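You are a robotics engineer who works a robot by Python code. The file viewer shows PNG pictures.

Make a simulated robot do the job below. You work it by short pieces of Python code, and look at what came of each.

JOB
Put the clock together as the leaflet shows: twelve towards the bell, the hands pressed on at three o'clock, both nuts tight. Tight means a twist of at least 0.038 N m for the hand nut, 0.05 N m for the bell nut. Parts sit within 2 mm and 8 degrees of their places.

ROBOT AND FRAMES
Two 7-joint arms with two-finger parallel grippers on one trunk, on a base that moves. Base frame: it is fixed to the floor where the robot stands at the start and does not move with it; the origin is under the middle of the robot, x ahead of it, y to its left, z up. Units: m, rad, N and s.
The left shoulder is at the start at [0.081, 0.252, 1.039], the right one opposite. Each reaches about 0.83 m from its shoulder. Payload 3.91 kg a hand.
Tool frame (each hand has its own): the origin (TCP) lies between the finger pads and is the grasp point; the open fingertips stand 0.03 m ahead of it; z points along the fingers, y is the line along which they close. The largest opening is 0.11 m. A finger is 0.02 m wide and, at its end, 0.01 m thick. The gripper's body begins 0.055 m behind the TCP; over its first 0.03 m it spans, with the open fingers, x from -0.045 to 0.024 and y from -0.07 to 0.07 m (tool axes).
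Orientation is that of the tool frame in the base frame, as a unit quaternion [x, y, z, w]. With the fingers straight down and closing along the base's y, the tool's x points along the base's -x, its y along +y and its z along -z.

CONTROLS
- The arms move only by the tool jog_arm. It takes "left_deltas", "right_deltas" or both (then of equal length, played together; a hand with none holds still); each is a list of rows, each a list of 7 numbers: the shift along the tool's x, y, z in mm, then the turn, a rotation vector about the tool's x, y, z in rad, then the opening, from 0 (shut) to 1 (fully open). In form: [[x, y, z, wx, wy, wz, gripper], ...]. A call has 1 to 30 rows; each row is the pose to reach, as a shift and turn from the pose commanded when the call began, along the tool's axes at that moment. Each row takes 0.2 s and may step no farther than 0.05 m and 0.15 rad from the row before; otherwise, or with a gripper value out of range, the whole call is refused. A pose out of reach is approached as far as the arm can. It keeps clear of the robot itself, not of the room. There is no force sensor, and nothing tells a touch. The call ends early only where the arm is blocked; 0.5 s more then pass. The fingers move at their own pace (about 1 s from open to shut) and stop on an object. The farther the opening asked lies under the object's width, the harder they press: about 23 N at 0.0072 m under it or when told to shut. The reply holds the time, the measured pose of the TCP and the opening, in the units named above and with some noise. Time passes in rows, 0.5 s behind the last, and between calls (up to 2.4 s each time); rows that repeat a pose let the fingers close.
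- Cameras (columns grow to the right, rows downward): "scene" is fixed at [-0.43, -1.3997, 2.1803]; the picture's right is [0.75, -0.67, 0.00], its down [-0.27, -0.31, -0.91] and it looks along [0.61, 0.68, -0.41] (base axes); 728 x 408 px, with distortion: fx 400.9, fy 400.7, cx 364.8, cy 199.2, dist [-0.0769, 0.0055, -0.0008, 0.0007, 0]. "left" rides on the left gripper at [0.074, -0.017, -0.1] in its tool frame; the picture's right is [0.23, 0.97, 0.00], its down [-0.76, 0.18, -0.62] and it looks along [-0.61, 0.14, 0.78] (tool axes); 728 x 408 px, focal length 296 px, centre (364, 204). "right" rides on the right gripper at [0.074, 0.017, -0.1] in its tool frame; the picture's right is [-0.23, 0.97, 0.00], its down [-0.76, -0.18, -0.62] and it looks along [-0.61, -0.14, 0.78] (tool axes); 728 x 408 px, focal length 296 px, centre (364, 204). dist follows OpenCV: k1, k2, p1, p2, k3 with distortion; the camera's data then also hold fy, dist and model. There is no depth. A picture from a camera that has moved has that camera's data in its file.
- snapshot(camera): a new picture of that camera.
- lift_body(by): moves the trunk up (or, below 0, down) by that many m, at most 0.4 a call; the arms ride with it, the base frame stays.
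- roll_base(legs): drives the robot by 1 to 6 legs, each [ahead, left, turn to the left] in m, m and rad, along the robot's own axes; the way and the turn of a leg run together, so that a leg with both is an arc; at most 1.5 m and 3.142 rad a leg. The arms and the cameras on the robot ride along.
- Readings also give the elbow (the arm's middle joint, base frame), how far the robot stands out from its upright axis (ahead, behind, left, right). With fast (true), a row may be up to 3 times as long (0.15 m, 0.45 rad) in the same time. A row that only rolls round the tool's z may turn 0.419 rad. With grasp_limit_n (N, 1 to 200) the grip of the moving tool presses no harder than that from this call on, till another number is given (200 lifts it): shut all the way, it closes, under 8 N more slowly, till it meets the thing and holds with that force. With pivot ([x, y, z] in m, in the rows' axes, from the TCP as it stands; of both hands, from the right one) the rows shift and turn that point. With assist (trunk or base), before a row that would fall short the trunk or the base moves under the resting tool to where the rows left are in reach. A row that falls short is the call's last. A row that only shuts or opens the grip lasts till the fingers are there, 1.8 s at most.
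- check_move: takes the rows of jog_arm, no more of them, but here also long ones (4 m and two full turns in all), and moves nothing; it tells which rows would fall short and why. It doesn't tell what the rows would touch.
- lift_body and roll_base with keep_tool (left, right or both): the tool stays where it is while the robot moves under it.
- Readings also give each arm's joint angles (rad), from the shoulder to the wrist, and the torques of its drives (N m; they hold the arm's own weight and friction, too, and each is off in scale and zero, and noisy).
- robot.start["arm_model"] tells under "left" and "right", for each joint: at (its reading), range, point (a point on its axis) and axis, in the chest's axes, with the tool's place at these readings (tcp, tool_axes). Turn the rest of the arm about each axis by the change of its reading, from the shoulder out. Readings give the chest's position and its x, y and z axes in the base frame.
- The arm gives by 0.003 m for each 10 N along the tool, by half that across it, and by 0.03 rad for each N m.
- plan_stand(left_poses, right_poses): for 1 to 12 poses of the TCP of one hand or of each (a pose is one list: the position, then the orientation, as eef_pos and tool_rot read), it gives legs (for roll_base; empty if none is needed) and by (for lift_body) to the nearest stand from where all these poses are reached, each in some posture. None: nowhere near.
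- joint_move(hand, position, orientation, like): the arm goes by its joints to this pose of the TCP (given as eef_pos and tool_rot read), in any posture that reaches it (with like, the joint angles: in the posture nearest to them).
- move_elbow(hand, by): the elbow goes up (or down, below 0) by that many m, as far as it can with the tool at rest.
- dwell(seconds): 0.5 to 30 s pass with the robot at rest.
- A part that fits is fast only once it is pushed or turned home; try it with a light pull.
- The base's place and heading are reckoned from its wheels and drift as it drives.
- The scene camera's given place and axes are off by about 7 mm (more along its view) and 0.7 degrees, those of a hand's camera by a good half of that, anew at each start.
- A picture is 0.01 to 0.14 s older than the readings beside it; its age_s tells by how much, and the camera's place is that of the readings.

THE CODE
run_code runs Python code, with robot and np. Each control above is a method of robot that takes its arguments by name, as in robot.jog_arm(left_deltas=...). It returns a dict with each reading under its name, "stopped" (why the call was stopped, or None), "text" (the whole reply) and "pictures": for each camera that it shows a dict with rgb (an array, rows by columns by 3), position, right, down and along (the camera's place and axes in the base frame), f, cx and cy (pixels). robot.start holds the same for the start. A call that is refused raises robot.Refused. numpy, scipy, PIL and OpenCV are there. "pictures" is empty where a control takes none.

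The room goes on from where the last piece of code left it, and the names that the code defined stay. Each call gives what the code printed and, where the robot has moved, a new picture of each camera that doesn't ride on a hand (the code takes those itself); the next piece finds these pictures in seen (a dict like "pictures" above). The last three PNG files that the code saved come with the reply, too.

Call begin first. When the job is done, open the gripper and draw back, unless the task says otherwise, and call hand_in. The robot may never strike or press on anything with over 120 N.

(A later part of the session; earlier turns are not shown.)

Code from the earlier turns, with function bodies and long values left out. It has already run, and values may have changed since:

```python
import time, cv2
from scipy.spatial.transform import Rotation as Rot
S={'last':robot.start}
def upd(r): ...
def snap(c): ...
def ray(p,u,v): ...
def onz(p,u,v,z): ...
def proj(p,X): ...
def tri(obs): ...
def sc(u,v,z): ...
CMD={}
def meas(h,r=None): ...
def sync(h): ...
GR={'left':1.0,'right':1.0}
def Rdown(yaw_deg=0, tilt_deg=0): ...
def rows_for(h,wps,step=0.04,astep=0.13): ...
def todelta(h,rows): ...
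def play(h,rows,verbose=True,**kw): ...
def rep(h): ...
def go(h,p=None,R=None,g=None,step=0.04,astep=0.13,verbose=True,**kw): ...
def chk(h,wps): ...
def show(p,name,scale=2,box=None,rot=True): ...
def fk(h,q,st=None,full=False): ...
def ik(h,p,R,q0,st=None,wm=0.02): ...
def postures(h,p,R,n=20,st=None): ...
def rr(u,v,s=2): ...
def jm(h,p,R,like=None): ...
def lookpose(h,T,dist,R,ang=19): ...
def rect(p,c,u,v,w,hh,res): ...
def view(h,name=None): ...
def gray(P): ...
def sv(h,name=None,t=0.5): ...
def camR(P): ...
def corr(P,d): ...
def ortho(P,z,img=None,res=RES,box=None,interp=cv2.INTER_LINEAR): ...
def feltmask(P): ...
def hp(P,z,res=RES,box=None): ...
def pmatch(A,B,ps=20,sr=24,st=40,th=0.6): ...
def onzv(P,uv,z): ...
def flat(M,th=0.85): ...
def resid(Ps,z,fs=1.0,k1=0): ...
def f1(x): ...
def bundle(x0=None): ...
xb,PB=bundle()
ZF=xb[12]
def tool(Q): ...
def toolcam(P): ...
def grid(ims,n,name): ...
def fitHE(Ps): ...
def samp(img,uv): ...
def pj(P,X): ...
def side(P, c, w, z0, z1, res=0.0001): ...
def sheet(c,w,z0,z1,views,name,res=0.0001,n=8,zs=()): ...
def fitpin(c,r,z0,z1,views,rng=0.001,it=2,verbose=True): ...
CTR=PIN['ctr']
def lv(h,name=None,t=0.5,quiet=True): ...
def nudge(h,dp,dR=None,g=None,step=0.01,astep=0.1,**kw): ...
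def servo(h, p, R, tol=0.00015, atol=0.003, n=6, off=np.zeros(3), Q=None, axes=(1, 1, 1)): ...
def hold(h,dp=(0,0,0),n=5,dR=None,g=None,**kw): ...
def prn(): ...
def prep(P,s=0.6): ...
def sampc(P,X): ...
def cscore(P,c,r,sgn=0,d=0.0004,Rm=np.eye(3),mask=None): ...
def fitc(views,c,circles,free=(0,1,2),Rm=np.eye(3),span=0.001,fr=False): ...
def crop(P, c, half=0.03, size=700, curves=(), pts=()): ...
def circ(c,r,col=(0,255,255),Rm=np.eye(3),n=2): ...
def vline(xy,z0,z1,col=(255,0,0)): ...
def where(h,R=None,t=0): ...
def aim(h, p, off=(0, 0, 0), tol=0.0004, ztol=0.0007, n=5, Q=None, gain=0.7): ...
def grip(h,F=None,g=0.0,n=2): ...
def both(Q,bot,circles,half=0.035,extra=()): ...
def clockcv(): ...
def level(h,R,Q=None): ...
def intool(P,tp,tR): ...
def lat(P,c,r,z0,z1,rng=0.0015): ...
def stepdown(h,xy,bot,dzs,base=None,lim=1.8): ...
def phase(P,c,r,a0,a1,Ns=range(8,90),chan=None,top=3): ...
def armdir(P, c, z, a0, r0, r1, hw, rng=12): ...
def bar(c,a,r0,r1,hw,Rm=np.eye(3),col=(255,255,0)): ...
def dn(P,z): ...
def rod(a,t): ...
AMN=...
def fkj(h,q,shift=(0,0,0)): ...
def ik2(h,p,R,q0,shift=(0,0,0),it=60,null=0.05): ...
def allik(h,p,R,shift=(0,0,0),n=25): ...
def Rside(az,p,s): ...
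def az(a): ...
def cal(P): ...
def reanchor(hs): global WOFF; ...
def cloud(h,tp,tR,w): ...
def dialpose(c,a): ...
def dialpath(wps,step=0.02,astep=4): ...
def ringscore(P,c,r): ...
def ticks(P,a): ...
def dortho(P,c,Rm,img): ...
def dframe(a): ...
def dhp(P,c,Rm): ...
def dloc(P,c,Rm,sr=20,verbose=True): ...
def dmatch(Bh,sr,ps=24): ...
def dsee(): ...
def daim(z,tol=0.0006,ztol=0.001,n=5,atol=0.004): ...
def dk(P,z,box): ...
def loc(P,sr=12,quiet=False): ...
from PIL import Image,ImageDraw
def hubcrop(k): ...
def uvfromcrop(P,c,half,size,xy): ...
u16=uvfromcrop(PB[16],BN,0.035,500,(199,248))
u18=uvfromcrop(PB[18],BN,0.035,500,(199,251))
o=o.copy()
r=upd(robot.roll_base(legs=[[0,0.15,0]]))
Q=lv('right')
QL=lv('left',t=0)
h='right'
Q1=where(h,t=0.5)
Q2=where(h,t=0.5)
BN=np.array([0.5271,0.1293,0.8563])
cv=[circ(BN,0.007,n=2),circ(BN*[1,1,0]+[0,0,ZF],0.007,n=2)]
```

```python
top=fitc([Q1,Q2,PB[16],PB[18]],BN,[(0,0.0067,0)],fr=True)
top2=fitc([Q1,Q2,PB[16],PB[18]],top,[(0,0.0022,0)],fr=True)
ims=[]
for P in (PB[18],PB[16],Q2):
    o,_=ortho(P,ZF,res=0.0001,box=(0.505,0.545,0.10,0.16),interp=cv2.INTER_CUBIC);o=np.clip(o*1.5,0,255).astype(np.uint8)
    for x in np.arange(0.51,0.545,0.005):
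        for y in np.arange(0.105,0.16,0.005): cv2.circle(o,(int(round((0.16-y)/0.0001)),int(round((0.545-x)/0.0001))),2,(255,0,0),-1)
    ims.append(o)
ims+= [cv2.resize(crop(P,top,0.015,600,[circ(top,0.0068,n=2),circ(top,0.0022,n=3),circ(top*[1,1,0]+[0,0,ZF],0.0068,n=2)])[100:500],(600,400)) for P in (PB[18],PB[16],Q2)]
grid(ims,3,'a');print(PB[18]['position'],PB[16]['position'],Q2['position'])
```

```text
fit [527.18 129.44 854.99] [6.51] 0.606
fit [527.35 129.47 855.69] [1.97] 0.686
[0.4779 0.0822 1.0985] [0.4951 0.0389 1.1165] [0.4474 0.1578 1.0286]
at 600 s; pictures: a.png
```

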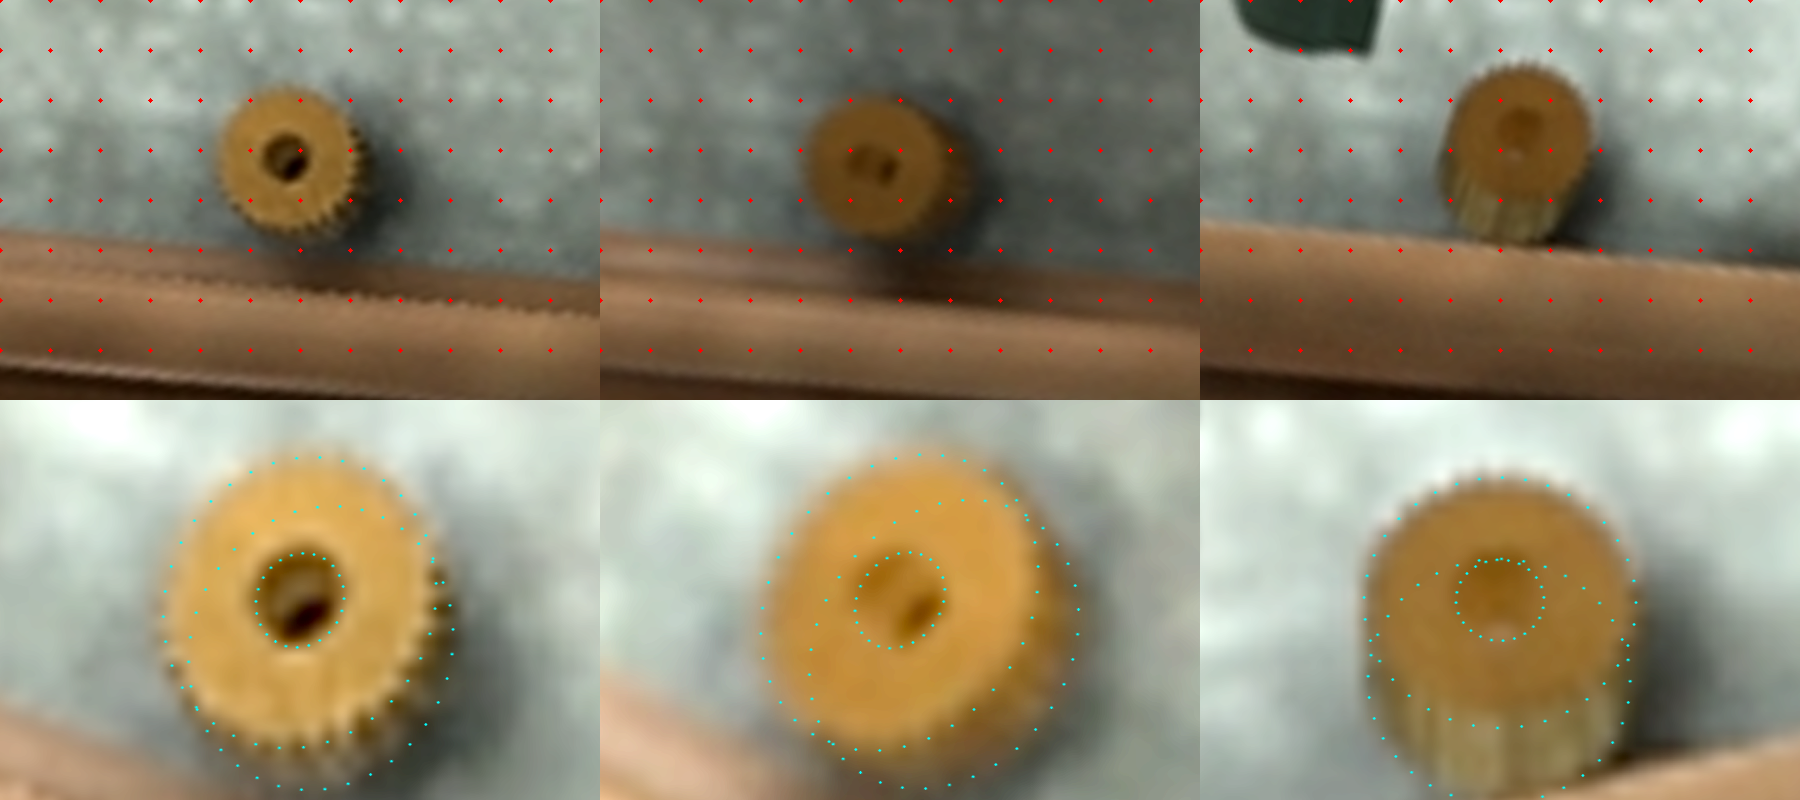

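```python
BN=np.array([0.5273,0.12946,0.8557])
print(chk('left',[((0.52,0.33,0.99),Rdown(-62,40))]))
go('left',[0.52,0.33,0.99],Rdown(-62,40))
h='right';RN=Rdown(-5)
go(h,[0.5295,0.1292,0.915],RN,g=0.22,step=0.01);level(h,RN)
GP=BN+az(-5)*0.0032;GP[2]=0.879
Q=aim(h,GP+[0,0,0.02],(0,0.0004,0))
QL=lv('left',t=0);print(QL['ok'],QL.get('n'))
cn=np.r_[CTR,0.9456]+0.09*(az(106.5)-az(16.5));print(cn)
tp,tR=tool(Q)
bx=[(tp+tR.apply(np.c_[np.full(30,-0.045),np.linspace(-0.07,0.07,30),np.full(30,zz)]),(255,0,0)) for zz in (-0.055,-0.085)]
grid([crop(Q,BN,0.04,750,[circ(BN,0.0068,n=2)]),crop(QL,[0.55,0.11,0.92],0.09,750,bx+[circ(cn,0.001)])],2,'a');show(QL,'b')
```

```text
every row is in reach
left pos [0.5201 0.3307 0.9922] err mm [0.1 0.7 2.2] rot err [ 0.0016 -0.0002  0.0027] w 0.11 q [1.953, 1.052, -0.805, 2.443, -1.41, 1.351, -2.824]
right pos [0.5303 0.1295 0.9148] err mm [ 0.8  0.3 -0.2] rot err [-0.0038  0.0042 -0.0008] w 0.0248 q [2.522, 0.394, -1.646, 2.046, 1.885, -1.484, 1.724]
  level [ 3.2 -3.9  5.4]
  aim err [  0.96   1.1  -16.23] n 220
  aim err [0.63 0.29 0.48] n 171
  aim err [-0.06 -0.53 -0.55] n 171
  aim err [-0.13  0.99 -0.6 ] n 173
  aim err [-0.07 -0.51  0.37] n 177
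  aim err [ 0.02 -0.47  0.45] n 174
True 309
[0.5781 0.0834 0.9456]
at 606 s; pictures: scene, a.png, b.png
```

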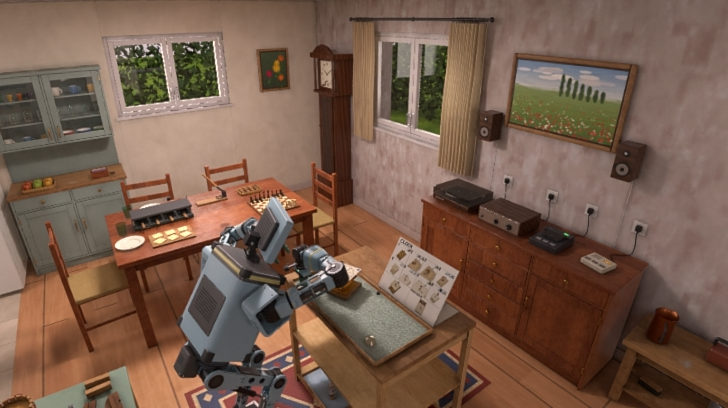

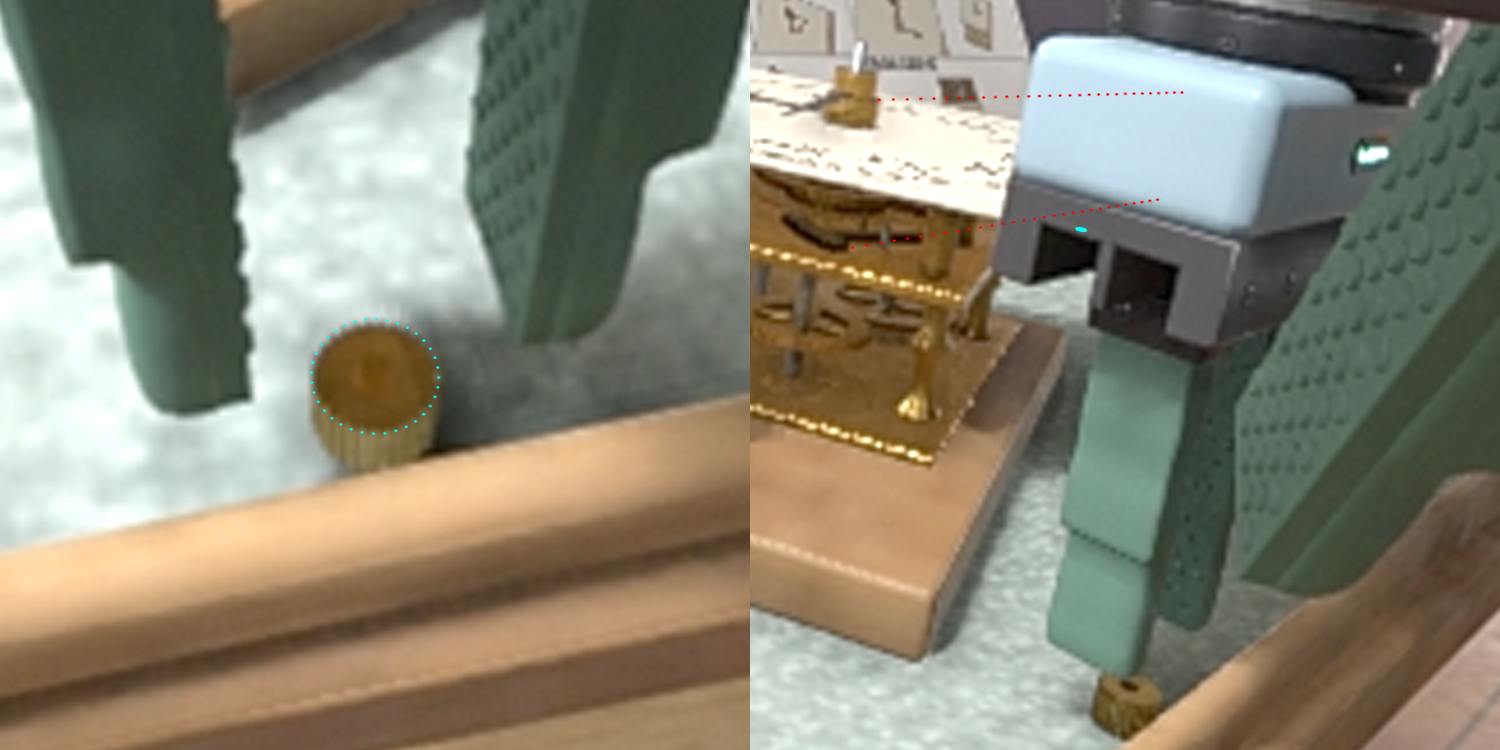

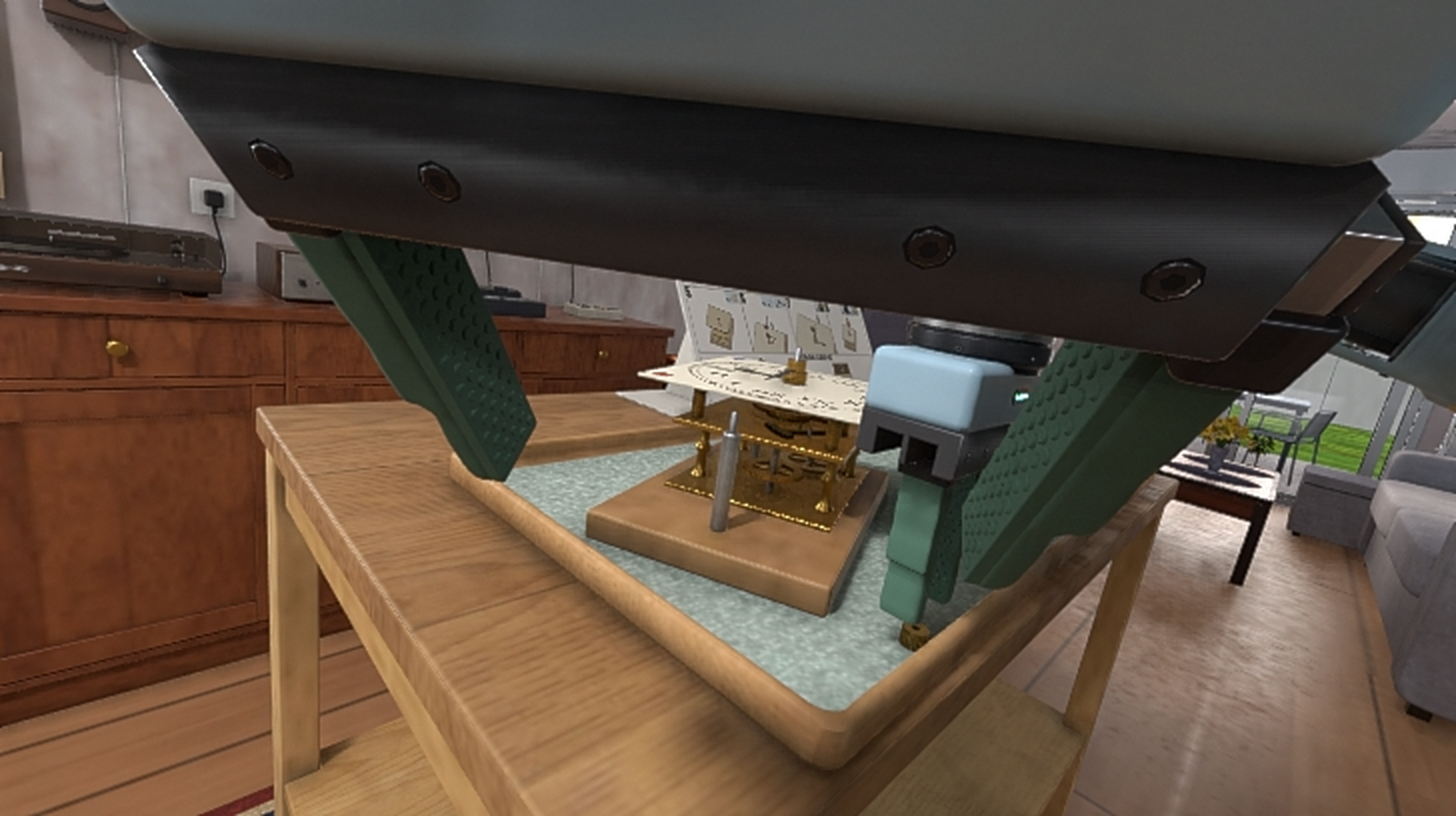

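```python
Q=stepdown(h,GP[:2],np.array([0,0.0004,0]),[5,5,4,3],base=0,lim=2)
Q=aim(h,GP,(0,0.0004,0),tol=0.0006,n=3,gain=0.6)
Q=where(h)
QL=lv('left',t=0)
grid([crop(Q,BN,0.04,750,[circ(BN,0.0068,n=2)]),crop(QL,[0.55,0.11,0.90],0.09,750,[circ(cn,0.001)])],2,'a')
```

```text
bottom z 893.36 lat [0.15 0.35] vis-cmd [-0.11 -1.33 -0.2 ] rot [ 0.2  1.4 -2.3] w 0.0248 tq [15.03, 0.14, 6.1, -1.36]
  bottom z 888.17 lat [0.08 0.43] vis-cmd [-0.18 -1.25 -0.39] rot [ 0.2  1.8 -2.3] w 0.0248 tq [14.87, 0.04, 6.03, -1.49]
  bottom z 884.93 lat [-0.05  0.43] vis-cmd [-0.31 -1.25  0.38] rot [ 0.3  1.8 -2.3] w 0.0248 tq [14.98, 0.13, 6.13, -1.25]
  bottom z 881.03 lat [0.27 0.44] vis-cmd [-0.   -1.24 -0.53] rot [ 0.5  1.1 -2. ] w 0.0248 tq [15.07, 1.15, 6.02, -1.53]
  aim err [-0.26 -0.44 -2.02] n 109
  aim err [-0.47 -0.31 -1.09] n 107
  aim err [0.16 0.39 0.23] n 109
  tcp [530.29 128.39 878.78] vis-cmd [ 0.11 -1.45 -0.11] rot [ 0.6  1.1 -2.1] n 107 w 0.0248
at 609 s; pictures: scene, a.png
```

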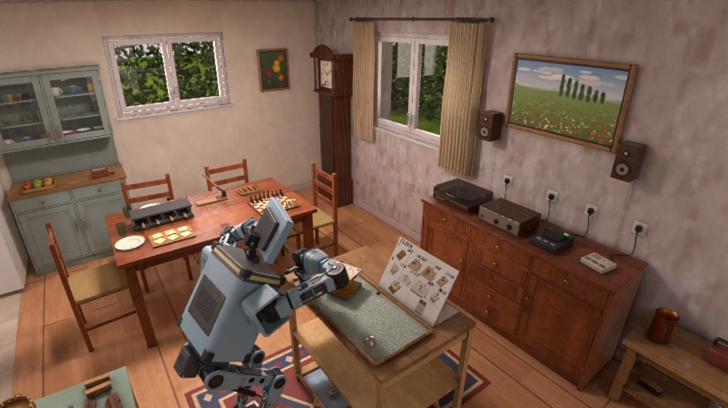

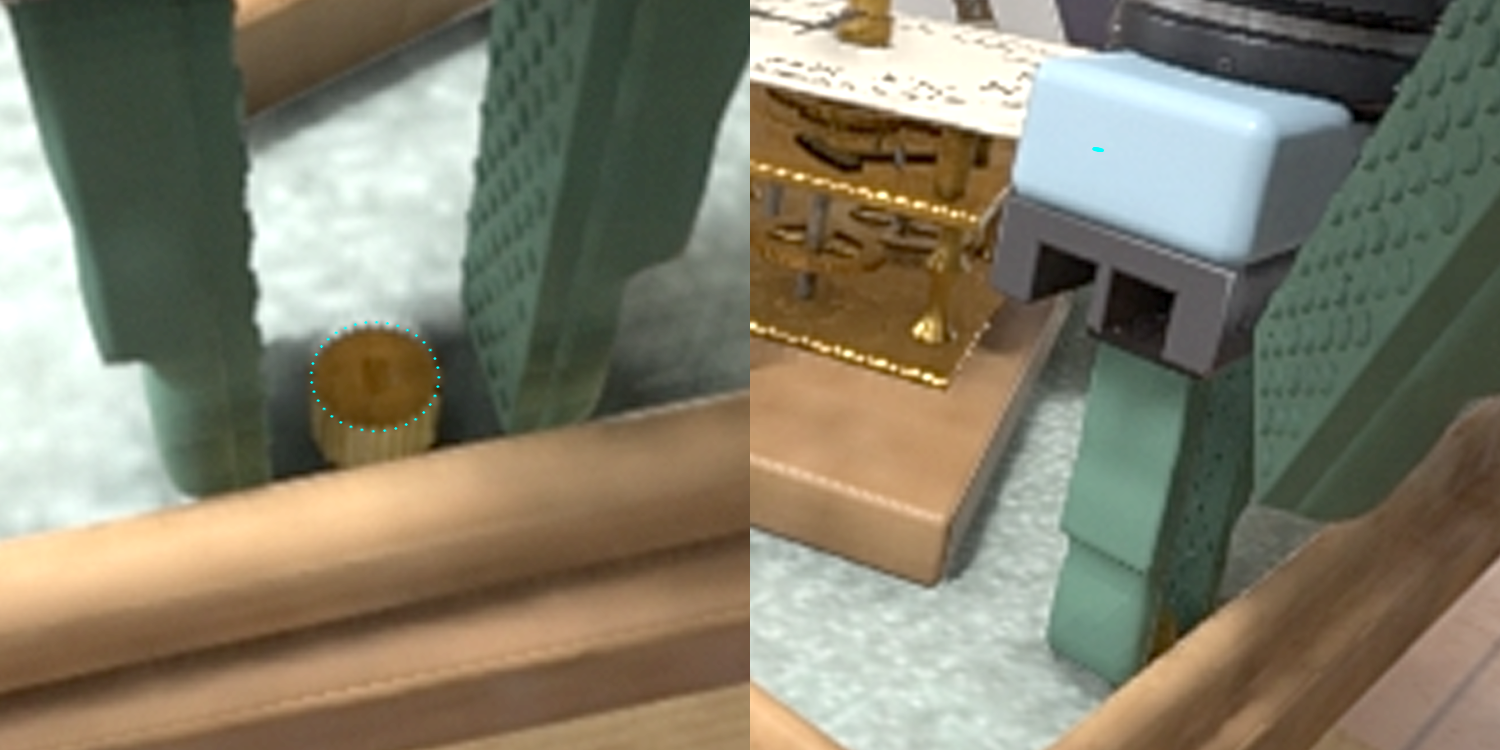

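```python
grip(h,12,n=4);hold(h,n=4)
Q=where(h);tp,tR=tool(Q)
top=fitc([Q],BN,[(0,0.0066,0)],free=(0,1),fr=True)
off=tR.inv().apply(top-tp);NH=0.0098;bot=off+[0,0,NH];print(off,bot)
nudge(h,[0,0,0.012],step=0.003);nudge(h,[-0.004,0,0.04],step=0.01)
Q2=where(h,t=0.5);both(Q2,bot,[(0,0.0068),(NH,0.0068),(NH,0.002)])
tp,tR=tool(Q2);b=tp+tR.apply(off)
Image.fromarray(np.hstack([crop(Q,top,0.02,600,[circ(top,0.0068,n=2),circ(top,0.002,n=3)]),crop(Q2,b,0.02,600,[circ(b,0.0068,n=2),circ(b,0.002,n=3),circ(b-[0,0,NH],0.0068,n=2)])])).save('b.png')
```

```text
width 0.0129
  tcp [530.31 128.4  878.73] vis-cmd [ 0.14 -1.44 -0.15] rot [ 0.7  1.1 -2.1] n 117 w 0.0129
fit [527.04 129.15 855.7 ] [6.04] 0.961
[0.0034 0.0004 0.023 ] [0.0034 0.0004 0.0328]
  tcp [526.67 128.57 931.53] vis-cmd [ 0.5  -1.27  0.64] rot [ 0.6  1.1 -2.1] n 271 w 0.0129
at 614 s; pictures: scene, a.png, b.png
```

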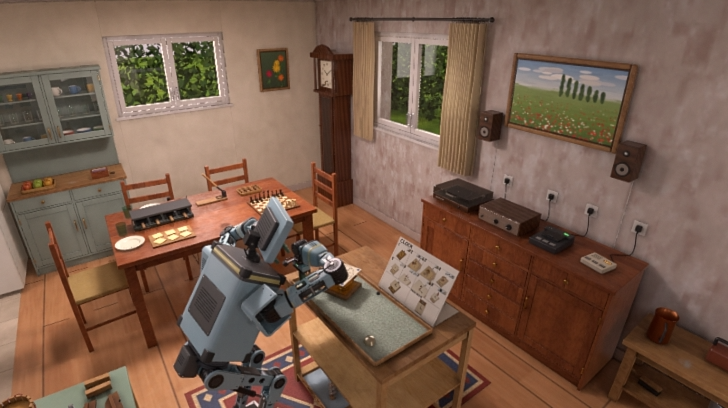

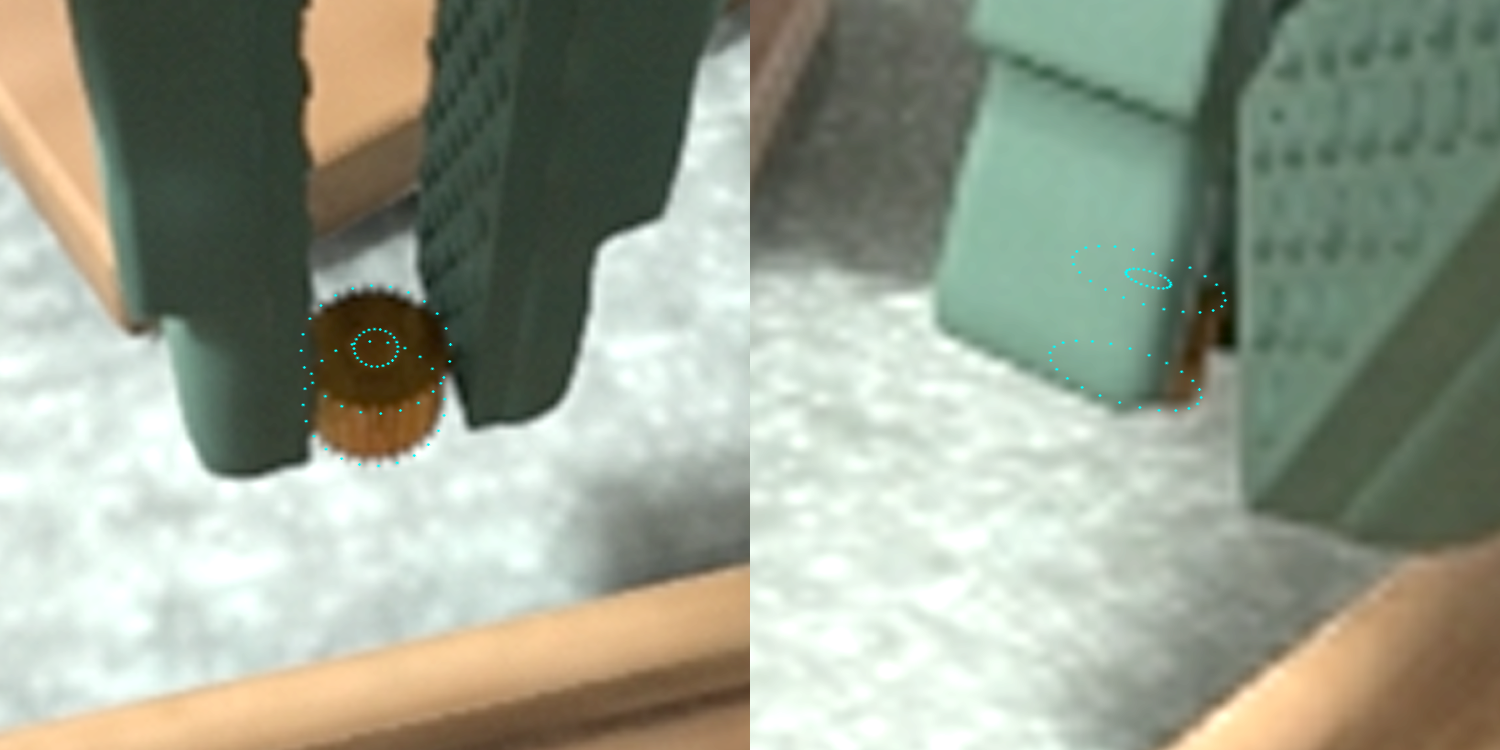

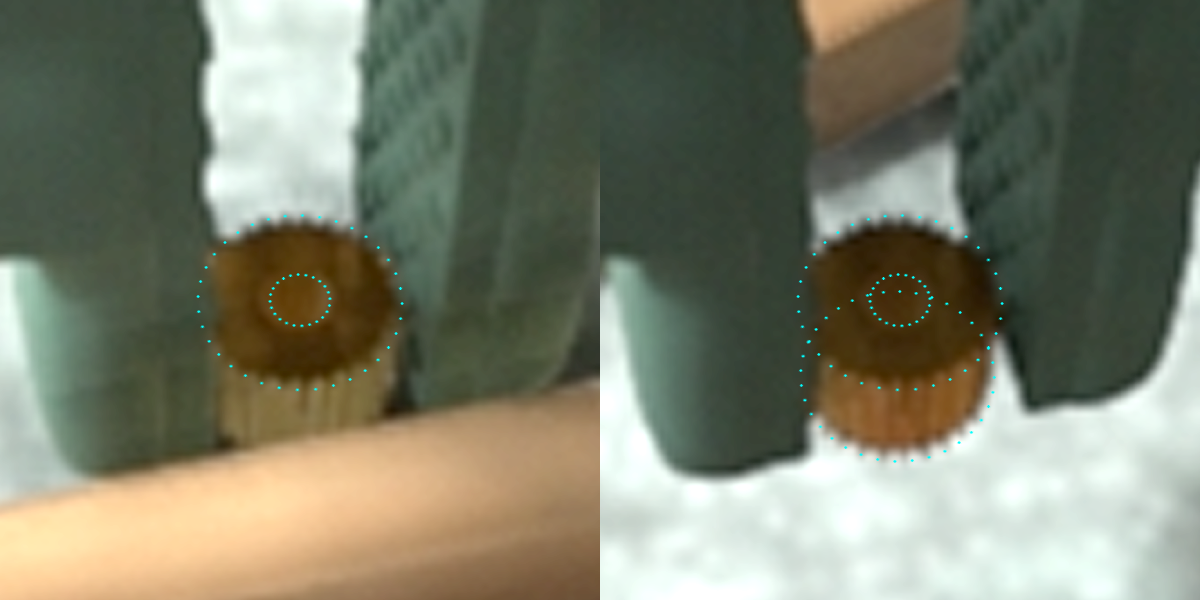

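```python
print(AMN['right']['rg'])
go(h,[0.525,0.128,1.03],RN,step=0.025)
go(h,[0.56,-0.05,1.03],RN);go(h,[0.63,-0.23,1.01],RN);go(h,[0.63,-0.23,0.96],RN)
def spin(h,y0,y1,p=None,dz=0,piv=None,dyaw=20,g=None,tilt=None,**kw):
    # turn about the vertical through the TCP (or pivot), from the commanded pose
    p0,R0=CMD[h];n=max(1,int(np.ceil(abs(y1-y0)/dyaw-1e-9)));rows=[]
    for i in range(1,n+1):
        a=np.radians((y1-y0)*i/n);R=R0*Rot.from_rotvec([0,0,-a])
        pp=p0+[0,0,dz*i/n]
        if piv is not None: pp=pp+R0.apply(piv)-R.apply(piv)
        rows.append((pp,R,GR[h] if g is None else g))
    r=None
    k=max(1,int(170/abs((y1-y0)/n))) if y1!=y0 else 30
    for i in range(0,n,k): r=play(h,rows[i:i+k],verbose=False,**kw)
    return r
res=[];y=-5
for y1 in (-5,55,115,175,115,-5,-65,-5):
    if y1!=y: spin(h,y,y1)
    y=y1;Q=lv(h);tp,tR=tool(Q);res.append((y,tp,tR,Q['ok']))
    print(y,Q['ok'],Q.get('n'),np.round((tp-CMD[h][0])*1000,2),np.round((tR*CMD[h][1].inv()).as_rotvec()*1000,1),S['last']['right_joint angles'],S['last']['right_joint torques'][6])
```

```text
[[-1.1519  2.9671]
 [-0.4014  2.5656]
 [-2.5656  2.5656]
 [ 0.0349  2.5133]
 [-2.8623  2.8623]
 [-2.0071  2.0071]
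 [-3.002   3.002 ]]
right pos [0.524  0.1285 1.0325] err mm [-1.   0.5  2.5] rot err [ 0.0002  0.004  -0.0008] w 0.0129 q [2.702, 0.387, -1.501, 1.895, 2.121, -1.658, 1.651]
right pos [ 0.5587 -0.0498  1.034 ] err mm [-1.3  0.2  4. ] rot err [-0.0018  0.0041 -0.0008] w 0.0129 q [2.655, 0.874, -1.503, 2.0, 2.046, -1.827, 1.299]
right pos [ 0.6281 -0.2315  1.013 ] err mm [-1.9 -1.5  3. ] rot err [-0.0018  0.0041 -0.0008] w 0.0129 q [2.566, 1.133, -1.532, 1.679, 1.789, -1.943, 0.691]
right pos [ 0.6285 -0.2311  0.9606] err mm [-1.5 -1.1  0.6] rot err [ 0.0002  0.004  -0.0008] w 0.0129 q [2.475, 1.183, -1.571, 1.759, 1.74, -1.824, 0.698]
-5 True 398 [-2.63 -2.46  1.35] [ 0.2  1.7 -5.4] [2.475, 1.182, -1.571, 1.758, 1.74, -1.824, 0.698] 0.04
55 True 458 [-0.68 -1.58  0.09] [-0.   2.4 -5. ] [2.447, 1.178, -1.534, 1.752, 1.731, -1.838, -0.351] 0.09
115 True 395 [-1.94 -0.13  0.34] [-1.2  4.  -6.6] [2.384, 1.176, -1.464, 1.756, 1.714, -1.855, -1.389] 0.09
175 True 479 [-2.32 -0.04  0.62] [-3.9  1.8 -6. ] [2.36, 1.175, -1.445, 1.758, 1.702, -1.857, -2.435] 0.08
115 True 402 [-1.55  0.18  0.46] [-0.   3.  -0.2] [2.363, 1.176, -1.449, 1.756, 1.707, -1.855, -1.395] 0.0
-5 True 398 [-1.27 -2.24 -0.3 ] [-1.7  1.5 -1.2] [2.395, 1.18, -1.503, 1.759, 1.712, -1.831, 0.695] -0.01
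-65 True 364 [-1.33 -1.77  0.03] [-1.5  4.3 -3.1] [2.447, 1.175, -1.546, 1.751, 1.73, -1.829, 1.744] 0.0
-5 True 387 [-1.1  -1.2  -0.16] [-1.6  1.  -3.6] [2.395, 1.178, -1.492, 1.759, 1.712, -1.838, 0.702] 0.06
at 631 s; pictures: scene
```

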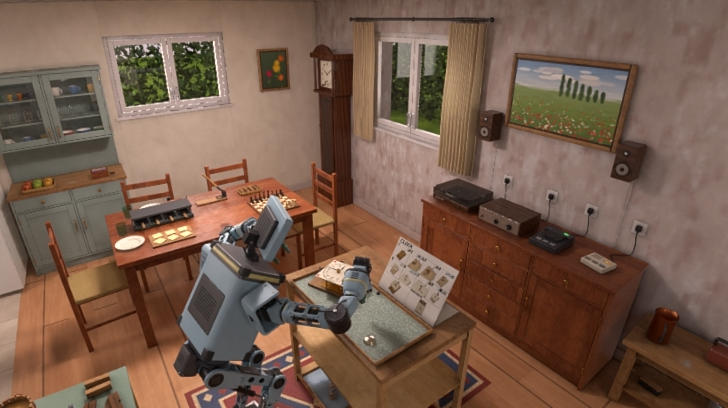

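```python
A=[];b=[]
for y,tp,tR,ok in res:
    M=tR.as_matrix()[:2,:2];A.append(np.c_[np.eye(2),-M]);b.append(tp[:2]-CMD[h][0][:2])
sol=np.linalg.lstsq(np.vstack(A),np.concatenate(b),rcond=None)[0];print('centre,axis in tool',sol*1000)
level(h,RN)
go(h,CMD[h][0]*[1,1,0]+[0,0,0.89],step=0.015,verbose=False)
SP=np.array([0.625,-0.231])
Q=aim(h,[*SP,ZF+0.004],bot,tol=0.002)
Q=stepdown(h,SP,bot,[1.5,1.5,1,0.7])
both(Q,bot,[(0,0.0065),(NH,0.0065)])
```

```text
centre,axis in tool [-1.8942 -1.0644  0.5571  0.7362]
  level [ 1.6 -0.9  3.6]
  aim err [ 0.77  0.31 -8.77] n 252
  aim err [-0.07 -0.7   1.05] n 231
  aim err [-0.44 -0.14  0.5 ] n 232
  bottom z 848.26 lat [-0.27 -0.77] vis-cmd [-2.63 -2.23  0.62] rot [-3.   1.9 -8.5] w 0.0129 tq [12.26, -0.54, 6.6, 0.29]
  bottom z 846.67 lat [ 0.12 -0.32] vis-cmd [-2.23 -1.78  0.53] rot [-3.2  2.1 -8.1] w 0.0129 tq [12.25, -0.49, 6.68, 0.17]
  bottom z 845.92 lat [ 0.08 -0.26] vis-cmd [-2.28 -1.72  0.78] rot [-3.1  1.9 -7.9] w 0.013 tq [12.32, -0.4, 6.35, 0.07]
  bottom z 845.91 lat [ 0.08 -0.26] vis-cmd [-2.31 -1.72  1.47] rot [-3.1  1.1 -8. ] w 0.0129 tq [11.23, -0.55, 5.99, 0.05]
at 637 s; pictures: scene, a.png
```

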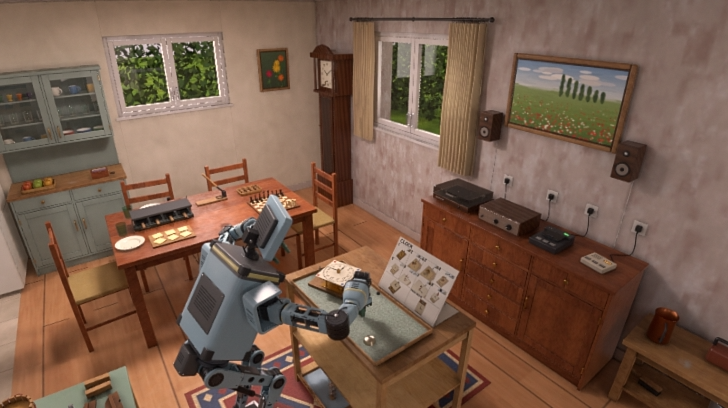

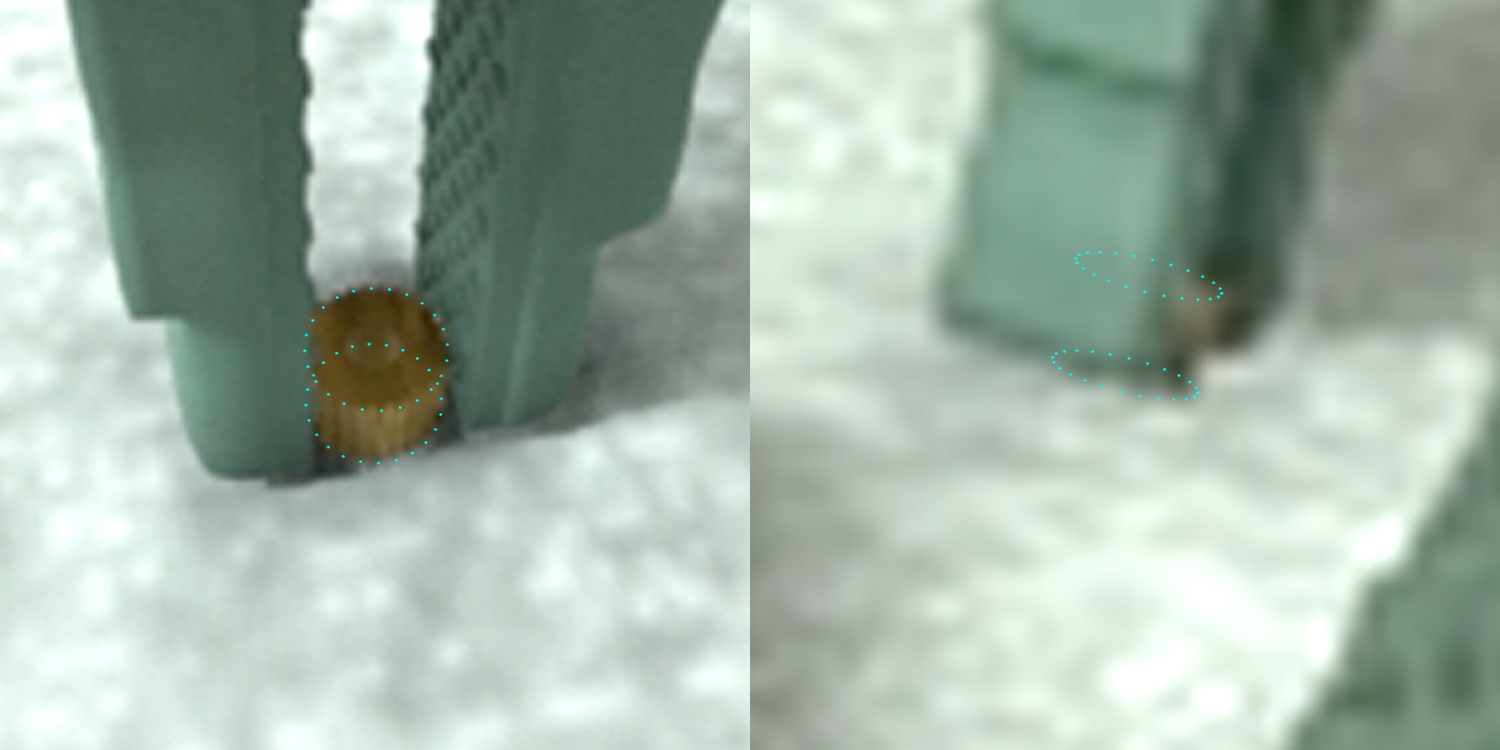

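```python
hold(h,[0,0,0.0008],n=1);grip(h,g=0.22,n=3);hold(h,[0,0,0.002],n=2)
Q=lv(h);top=fitc([Q],[*SP,ZF+NH],[(0,0.0063,0)],free=(0,1),fr=True)
level(h,RN,Q)
AX=np.array([0.0004,0.0005,0])
Q=aim(h,[top[0],top[1],ZF],AX+[0,0,0.0325],tol=0.0004,ztol=0.0005,n=6,gain=0.6)
grip(h,14,n=4);hold(h,n=4)
Q=where(h);tp,tR=tool(Q)
top=fitc([Q],top,[(0,0.0062,0)],free=(0,1),fr=True)
off=tR.inv().apply(top-tp);bot=off+[0,0,NH];print(off*1000,bot*1000)
nudge(h,[0,0,0.012],step=0.003);nudge(h,[0,0,0.04],step=0.01)
Q2=where(h,t=0.5)
tp,tR=tool(Q2);b=tp+tR.apply(off)
Image.fromarray(np.hstack([crop(Q,top,0.02,600,[circ(top,0.0065,n=2),circ(top,0.002,n=3)]),crop(Q2,b,0.02,600,[circ(b,0.0065,n=2),circ(b,0.002,n=3),circ(b-[0,0,NH],0.0065,n=2)])])).save('b.png')
```

```text
width 0.024
fit [ 625.21 -231.04  855.7 ] [6.29] 0.604
  level [ 1.3 -1.3 -0.9]
  aim err [-2.79  0.46 -2.34] n 225
  aim err [-0.48 -0.1  -0.34] n 216
  aim err [-0.49 -0.13  0.71] n 218
  aim err [ 0.19  0.63 -0.17] n 216
  aim err [ 0.24 -0.23 -0.31] n 215
width 0.0128
  tcp [ 625.36 -231.4   878.63] vis-cmd [-2.11 -1.92  0.79] rot [-4.3  3.5 -1.7] n 223 w 0.0128
fit [ 625.85 -231.73  855.7 ] [5.44] 0.727
[-0.5405 -0.2546 22.9362] [-0.5405 -0.2546 32.7362]
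  tcp [ 626.14 -231.53  930.06] vis-cmd [-1.33 -2.05  0.22] rot [-4.3  3.5 -1.4] n 334 w 0.0128
at 648 s; pictures: scene, b.png
```

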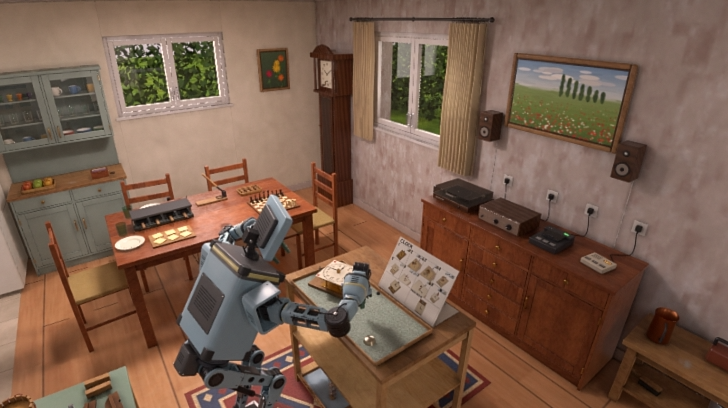

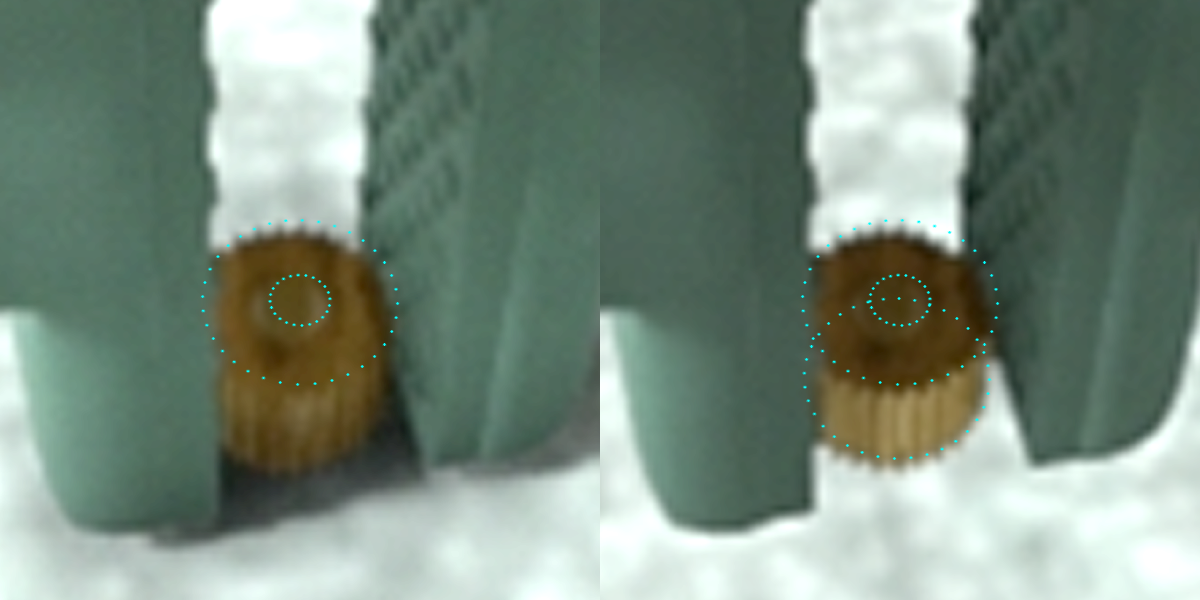

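```python
tp,tR=tool(Q);off=tR.inv().apply(np.array([0.62521,-0.23104,0.8557])-tp);print(off*1000)
tp,tR=tool(Q2);t2=fitc([Q2],tp+tR.apply(off),[(0,0.0063,0),(-NH,0.0063,0)],free=(0,1),span=0.0003)
print(tR.inv().apply(t2-tp)*1000)
off[1]=0.0004;bot=off+[0,0,NH];b=tp+tR.apply(off)
Image.fromarray(crop(Q2,b,0.02,600,[circ(b,0.0065,n=2),circ(b,0.002,n=3),circ(b-[0,0,NH],0.0065,n=2)])).save('b.png')
go(h,[0.64,-0.20,1.05],RN)
Y=-5
spin(h,Y,170);Y=170
go(h,[CTR[0],CTR[1],1.05]);
print(chk('left',[((0.575,0.19,1.03),Rdown(-55,55))]))
go('left',[0.575,0.19,1.03],Rdown(-55,55))
go(h,[CTR[0]+0.001,CTR[1]+0.001,1.025],step=0.01)
Q=where(h,Rdown(Y),t=0.5);QL=both(Q,bot,[(0,0.0065),(NH,0.0065)]);print(QL['ok'],QL.get('n'));show(QL,'c')
```

```text
[ 0.1575  0.3798 22.9331]
fit [ 625.91 -231.3   907.13] [6.3 6.3] 0.744
[ 0.2223  0.247  22.9333]
right pos [ 0.6404 -0.1991  1.0528] err mm [0.4 0.9 2.8] rot err [-0.0019  0.0021  0.0072] w 0.0128 q [2.585, 1.021, -1.508, 1.613, 1.822, -1.979, 0.744]
right pos [0.6884 0.0204 1.0526] err mm [-1.5409 -2.2541  2.6   ] rot err [-0.002   0.0002 -0.0017] w 0.0128 q [2.555, 0.485, -1.529, 1.408, 1.883, -1.845, -1.981]
every row is in reach
left pos [0.5756 0.1891 1.0335] err mm [ 0.6 -0.9  3.5] rot err [ 0.0016 -0.0005 -0.003 ] w 0.11 q [1.995, 0.588, -0.979, 2.309, -1.96, 1.292, -2.443]
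right pos [0.69   0.0225 1.0245] err mm [-0.9409 -1.1541 -0.5   ] rot err [-0.002   0.0002 -0.0017] w 0.0128 q [2.525, 0.501, -1.56, 1.456, 1.869, -1.791, -1.963]
  tcp [ 688.93   22.31 1025.35] vis-cmd [-2.01 -1.34  0.35] rot [-3.1  1.3 -6.9] n (222, 306) w 0.0128
True 206
at 657 s; pictures: scene, b.png, a.png, c.png
```

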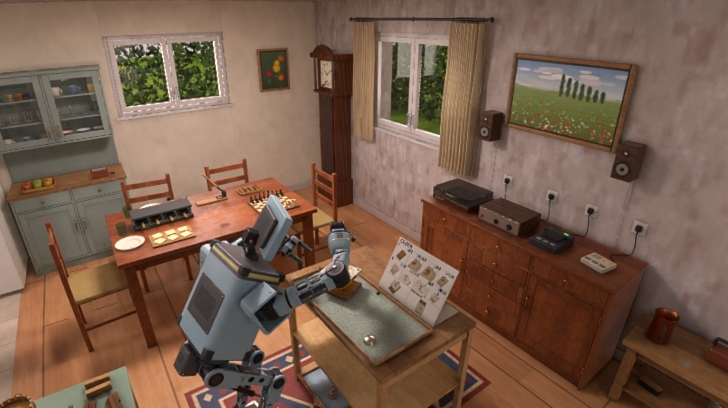

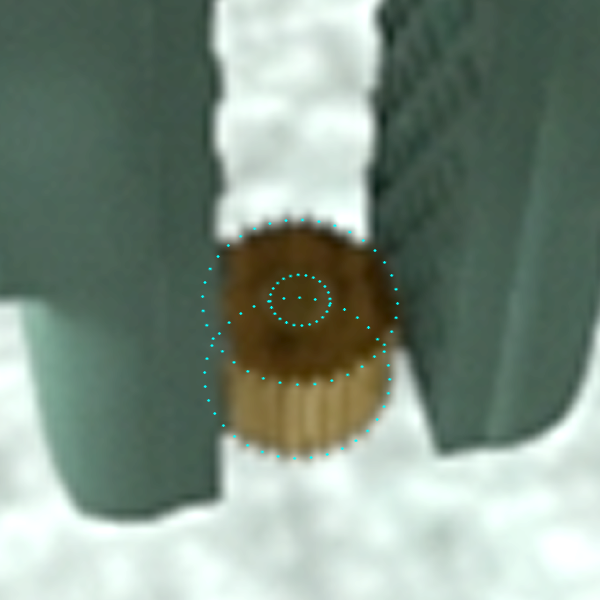

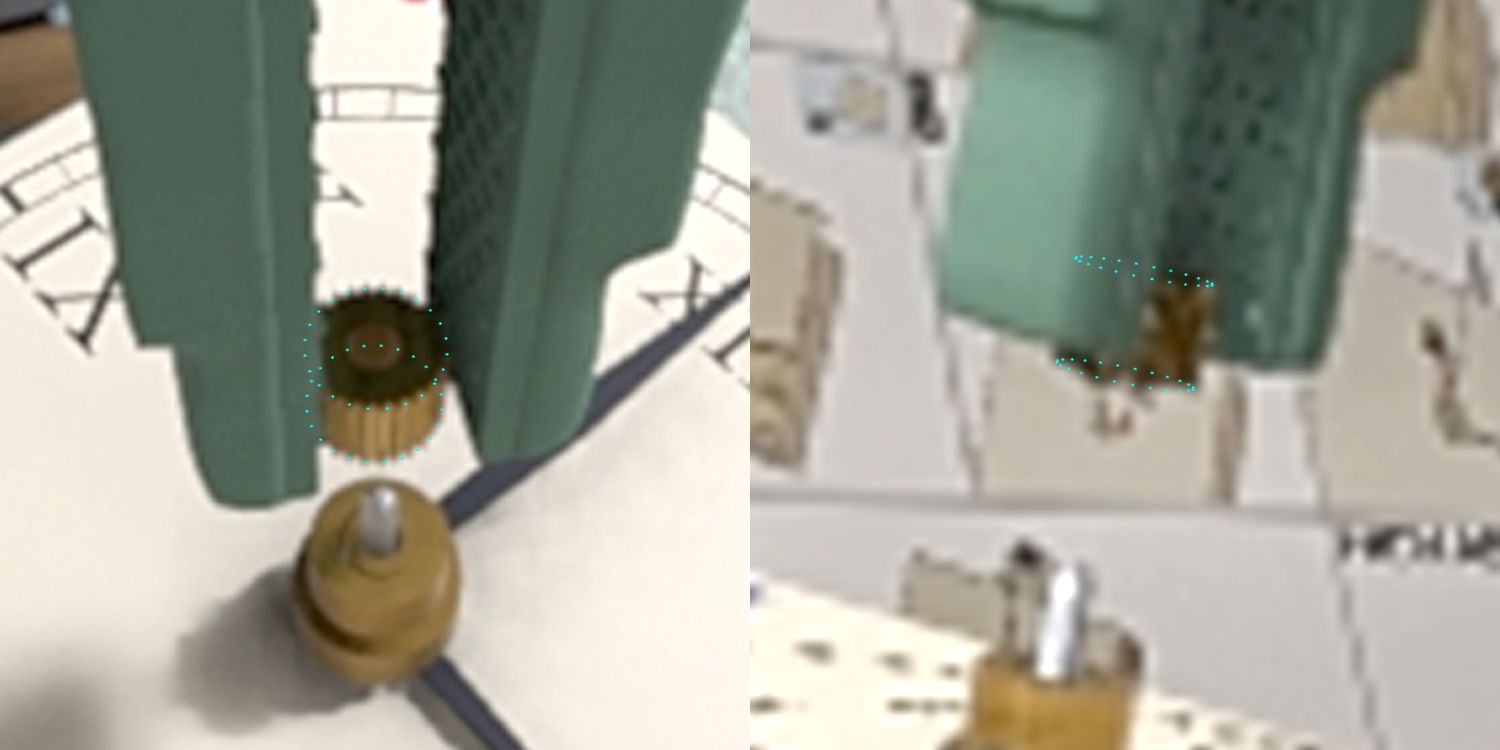

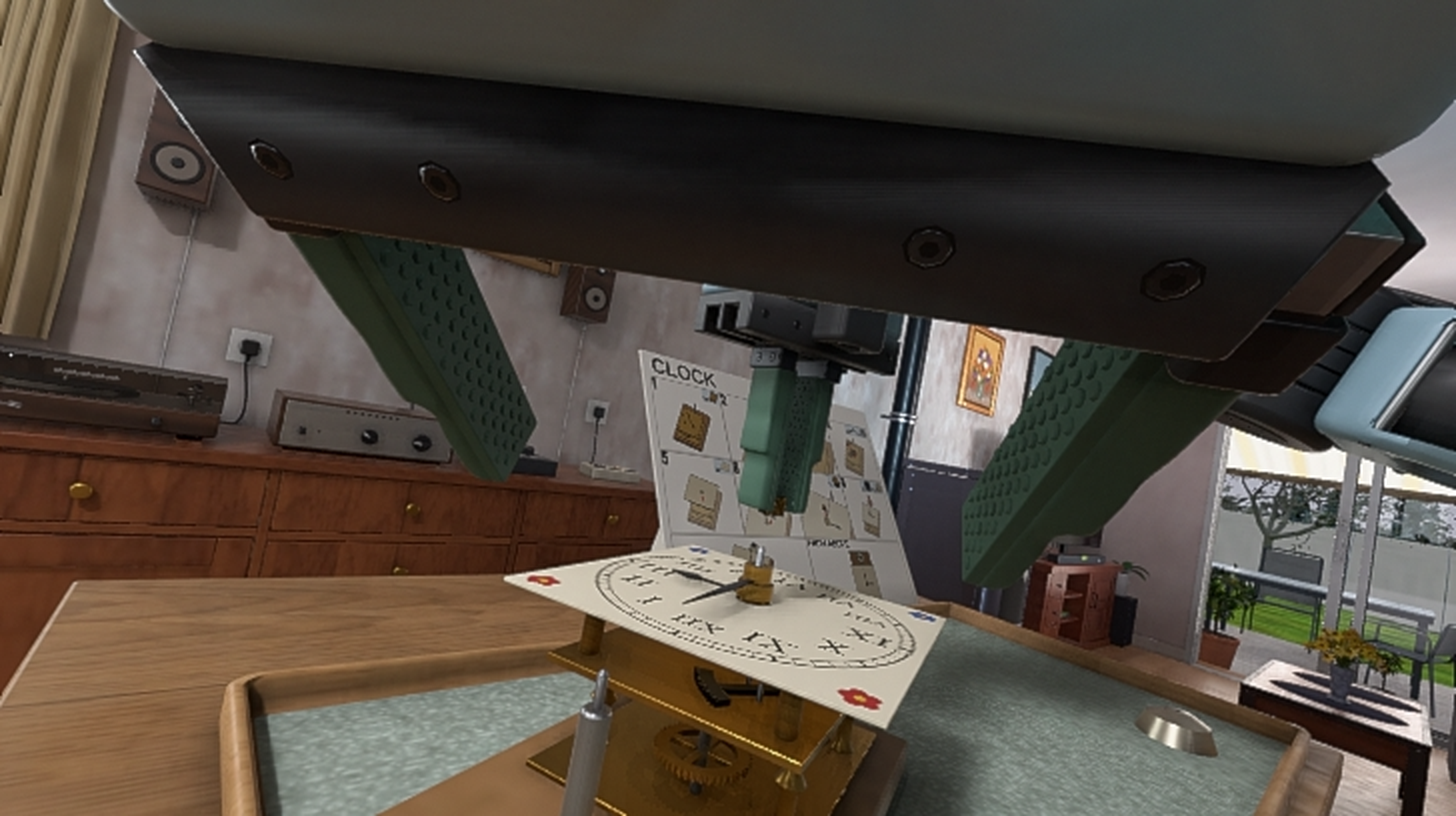

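```python
Qa=Q
spin(h,Y,210);Y=210
level(h,Rdown(Y))
Q=aim(h,[*CTR,0.9790],bot,tol=0.0003,n=7,gain=0.6)
Q=where(h,Rdown(Y),t=0.5)
arb=[circ(np.r_[CTR,z],0.002,n=3) for z in (0.9642,0.972)]+[circ(np.r_[CTR,0.976],0.0003,n=6)]
QL=both(Q,bot,[(0,0.0065),(NH,0.0065)],half=0.025,extra=arb)
Image.fromarray(crop(Qa,np.r_[CTR,0.97],0.015,600,arb+[circ(np.r_[CTR,0.9642],0.0075,n=2)])).save('b.png')
```

```text
level [3.  1.9 5.7]
  aim err [  0.53   0.72 -13.05] n (413, 306)
  aim err [0.53 0.5  0.08] n (367, 305)
  aim err [0.52 0.56 0.01] n (362, 306)
  aim err [-0.2  -0.21 -0.02] n (365, 314)
  tcp [ 689.9    23.03 1011.67] vis-cmd [-2.2  -1.98 -0.33] rot [3.1 4.7 1.8] n (365, 314) w 0.0128
at 661 s; pictures: scene, a.png, b.png
```

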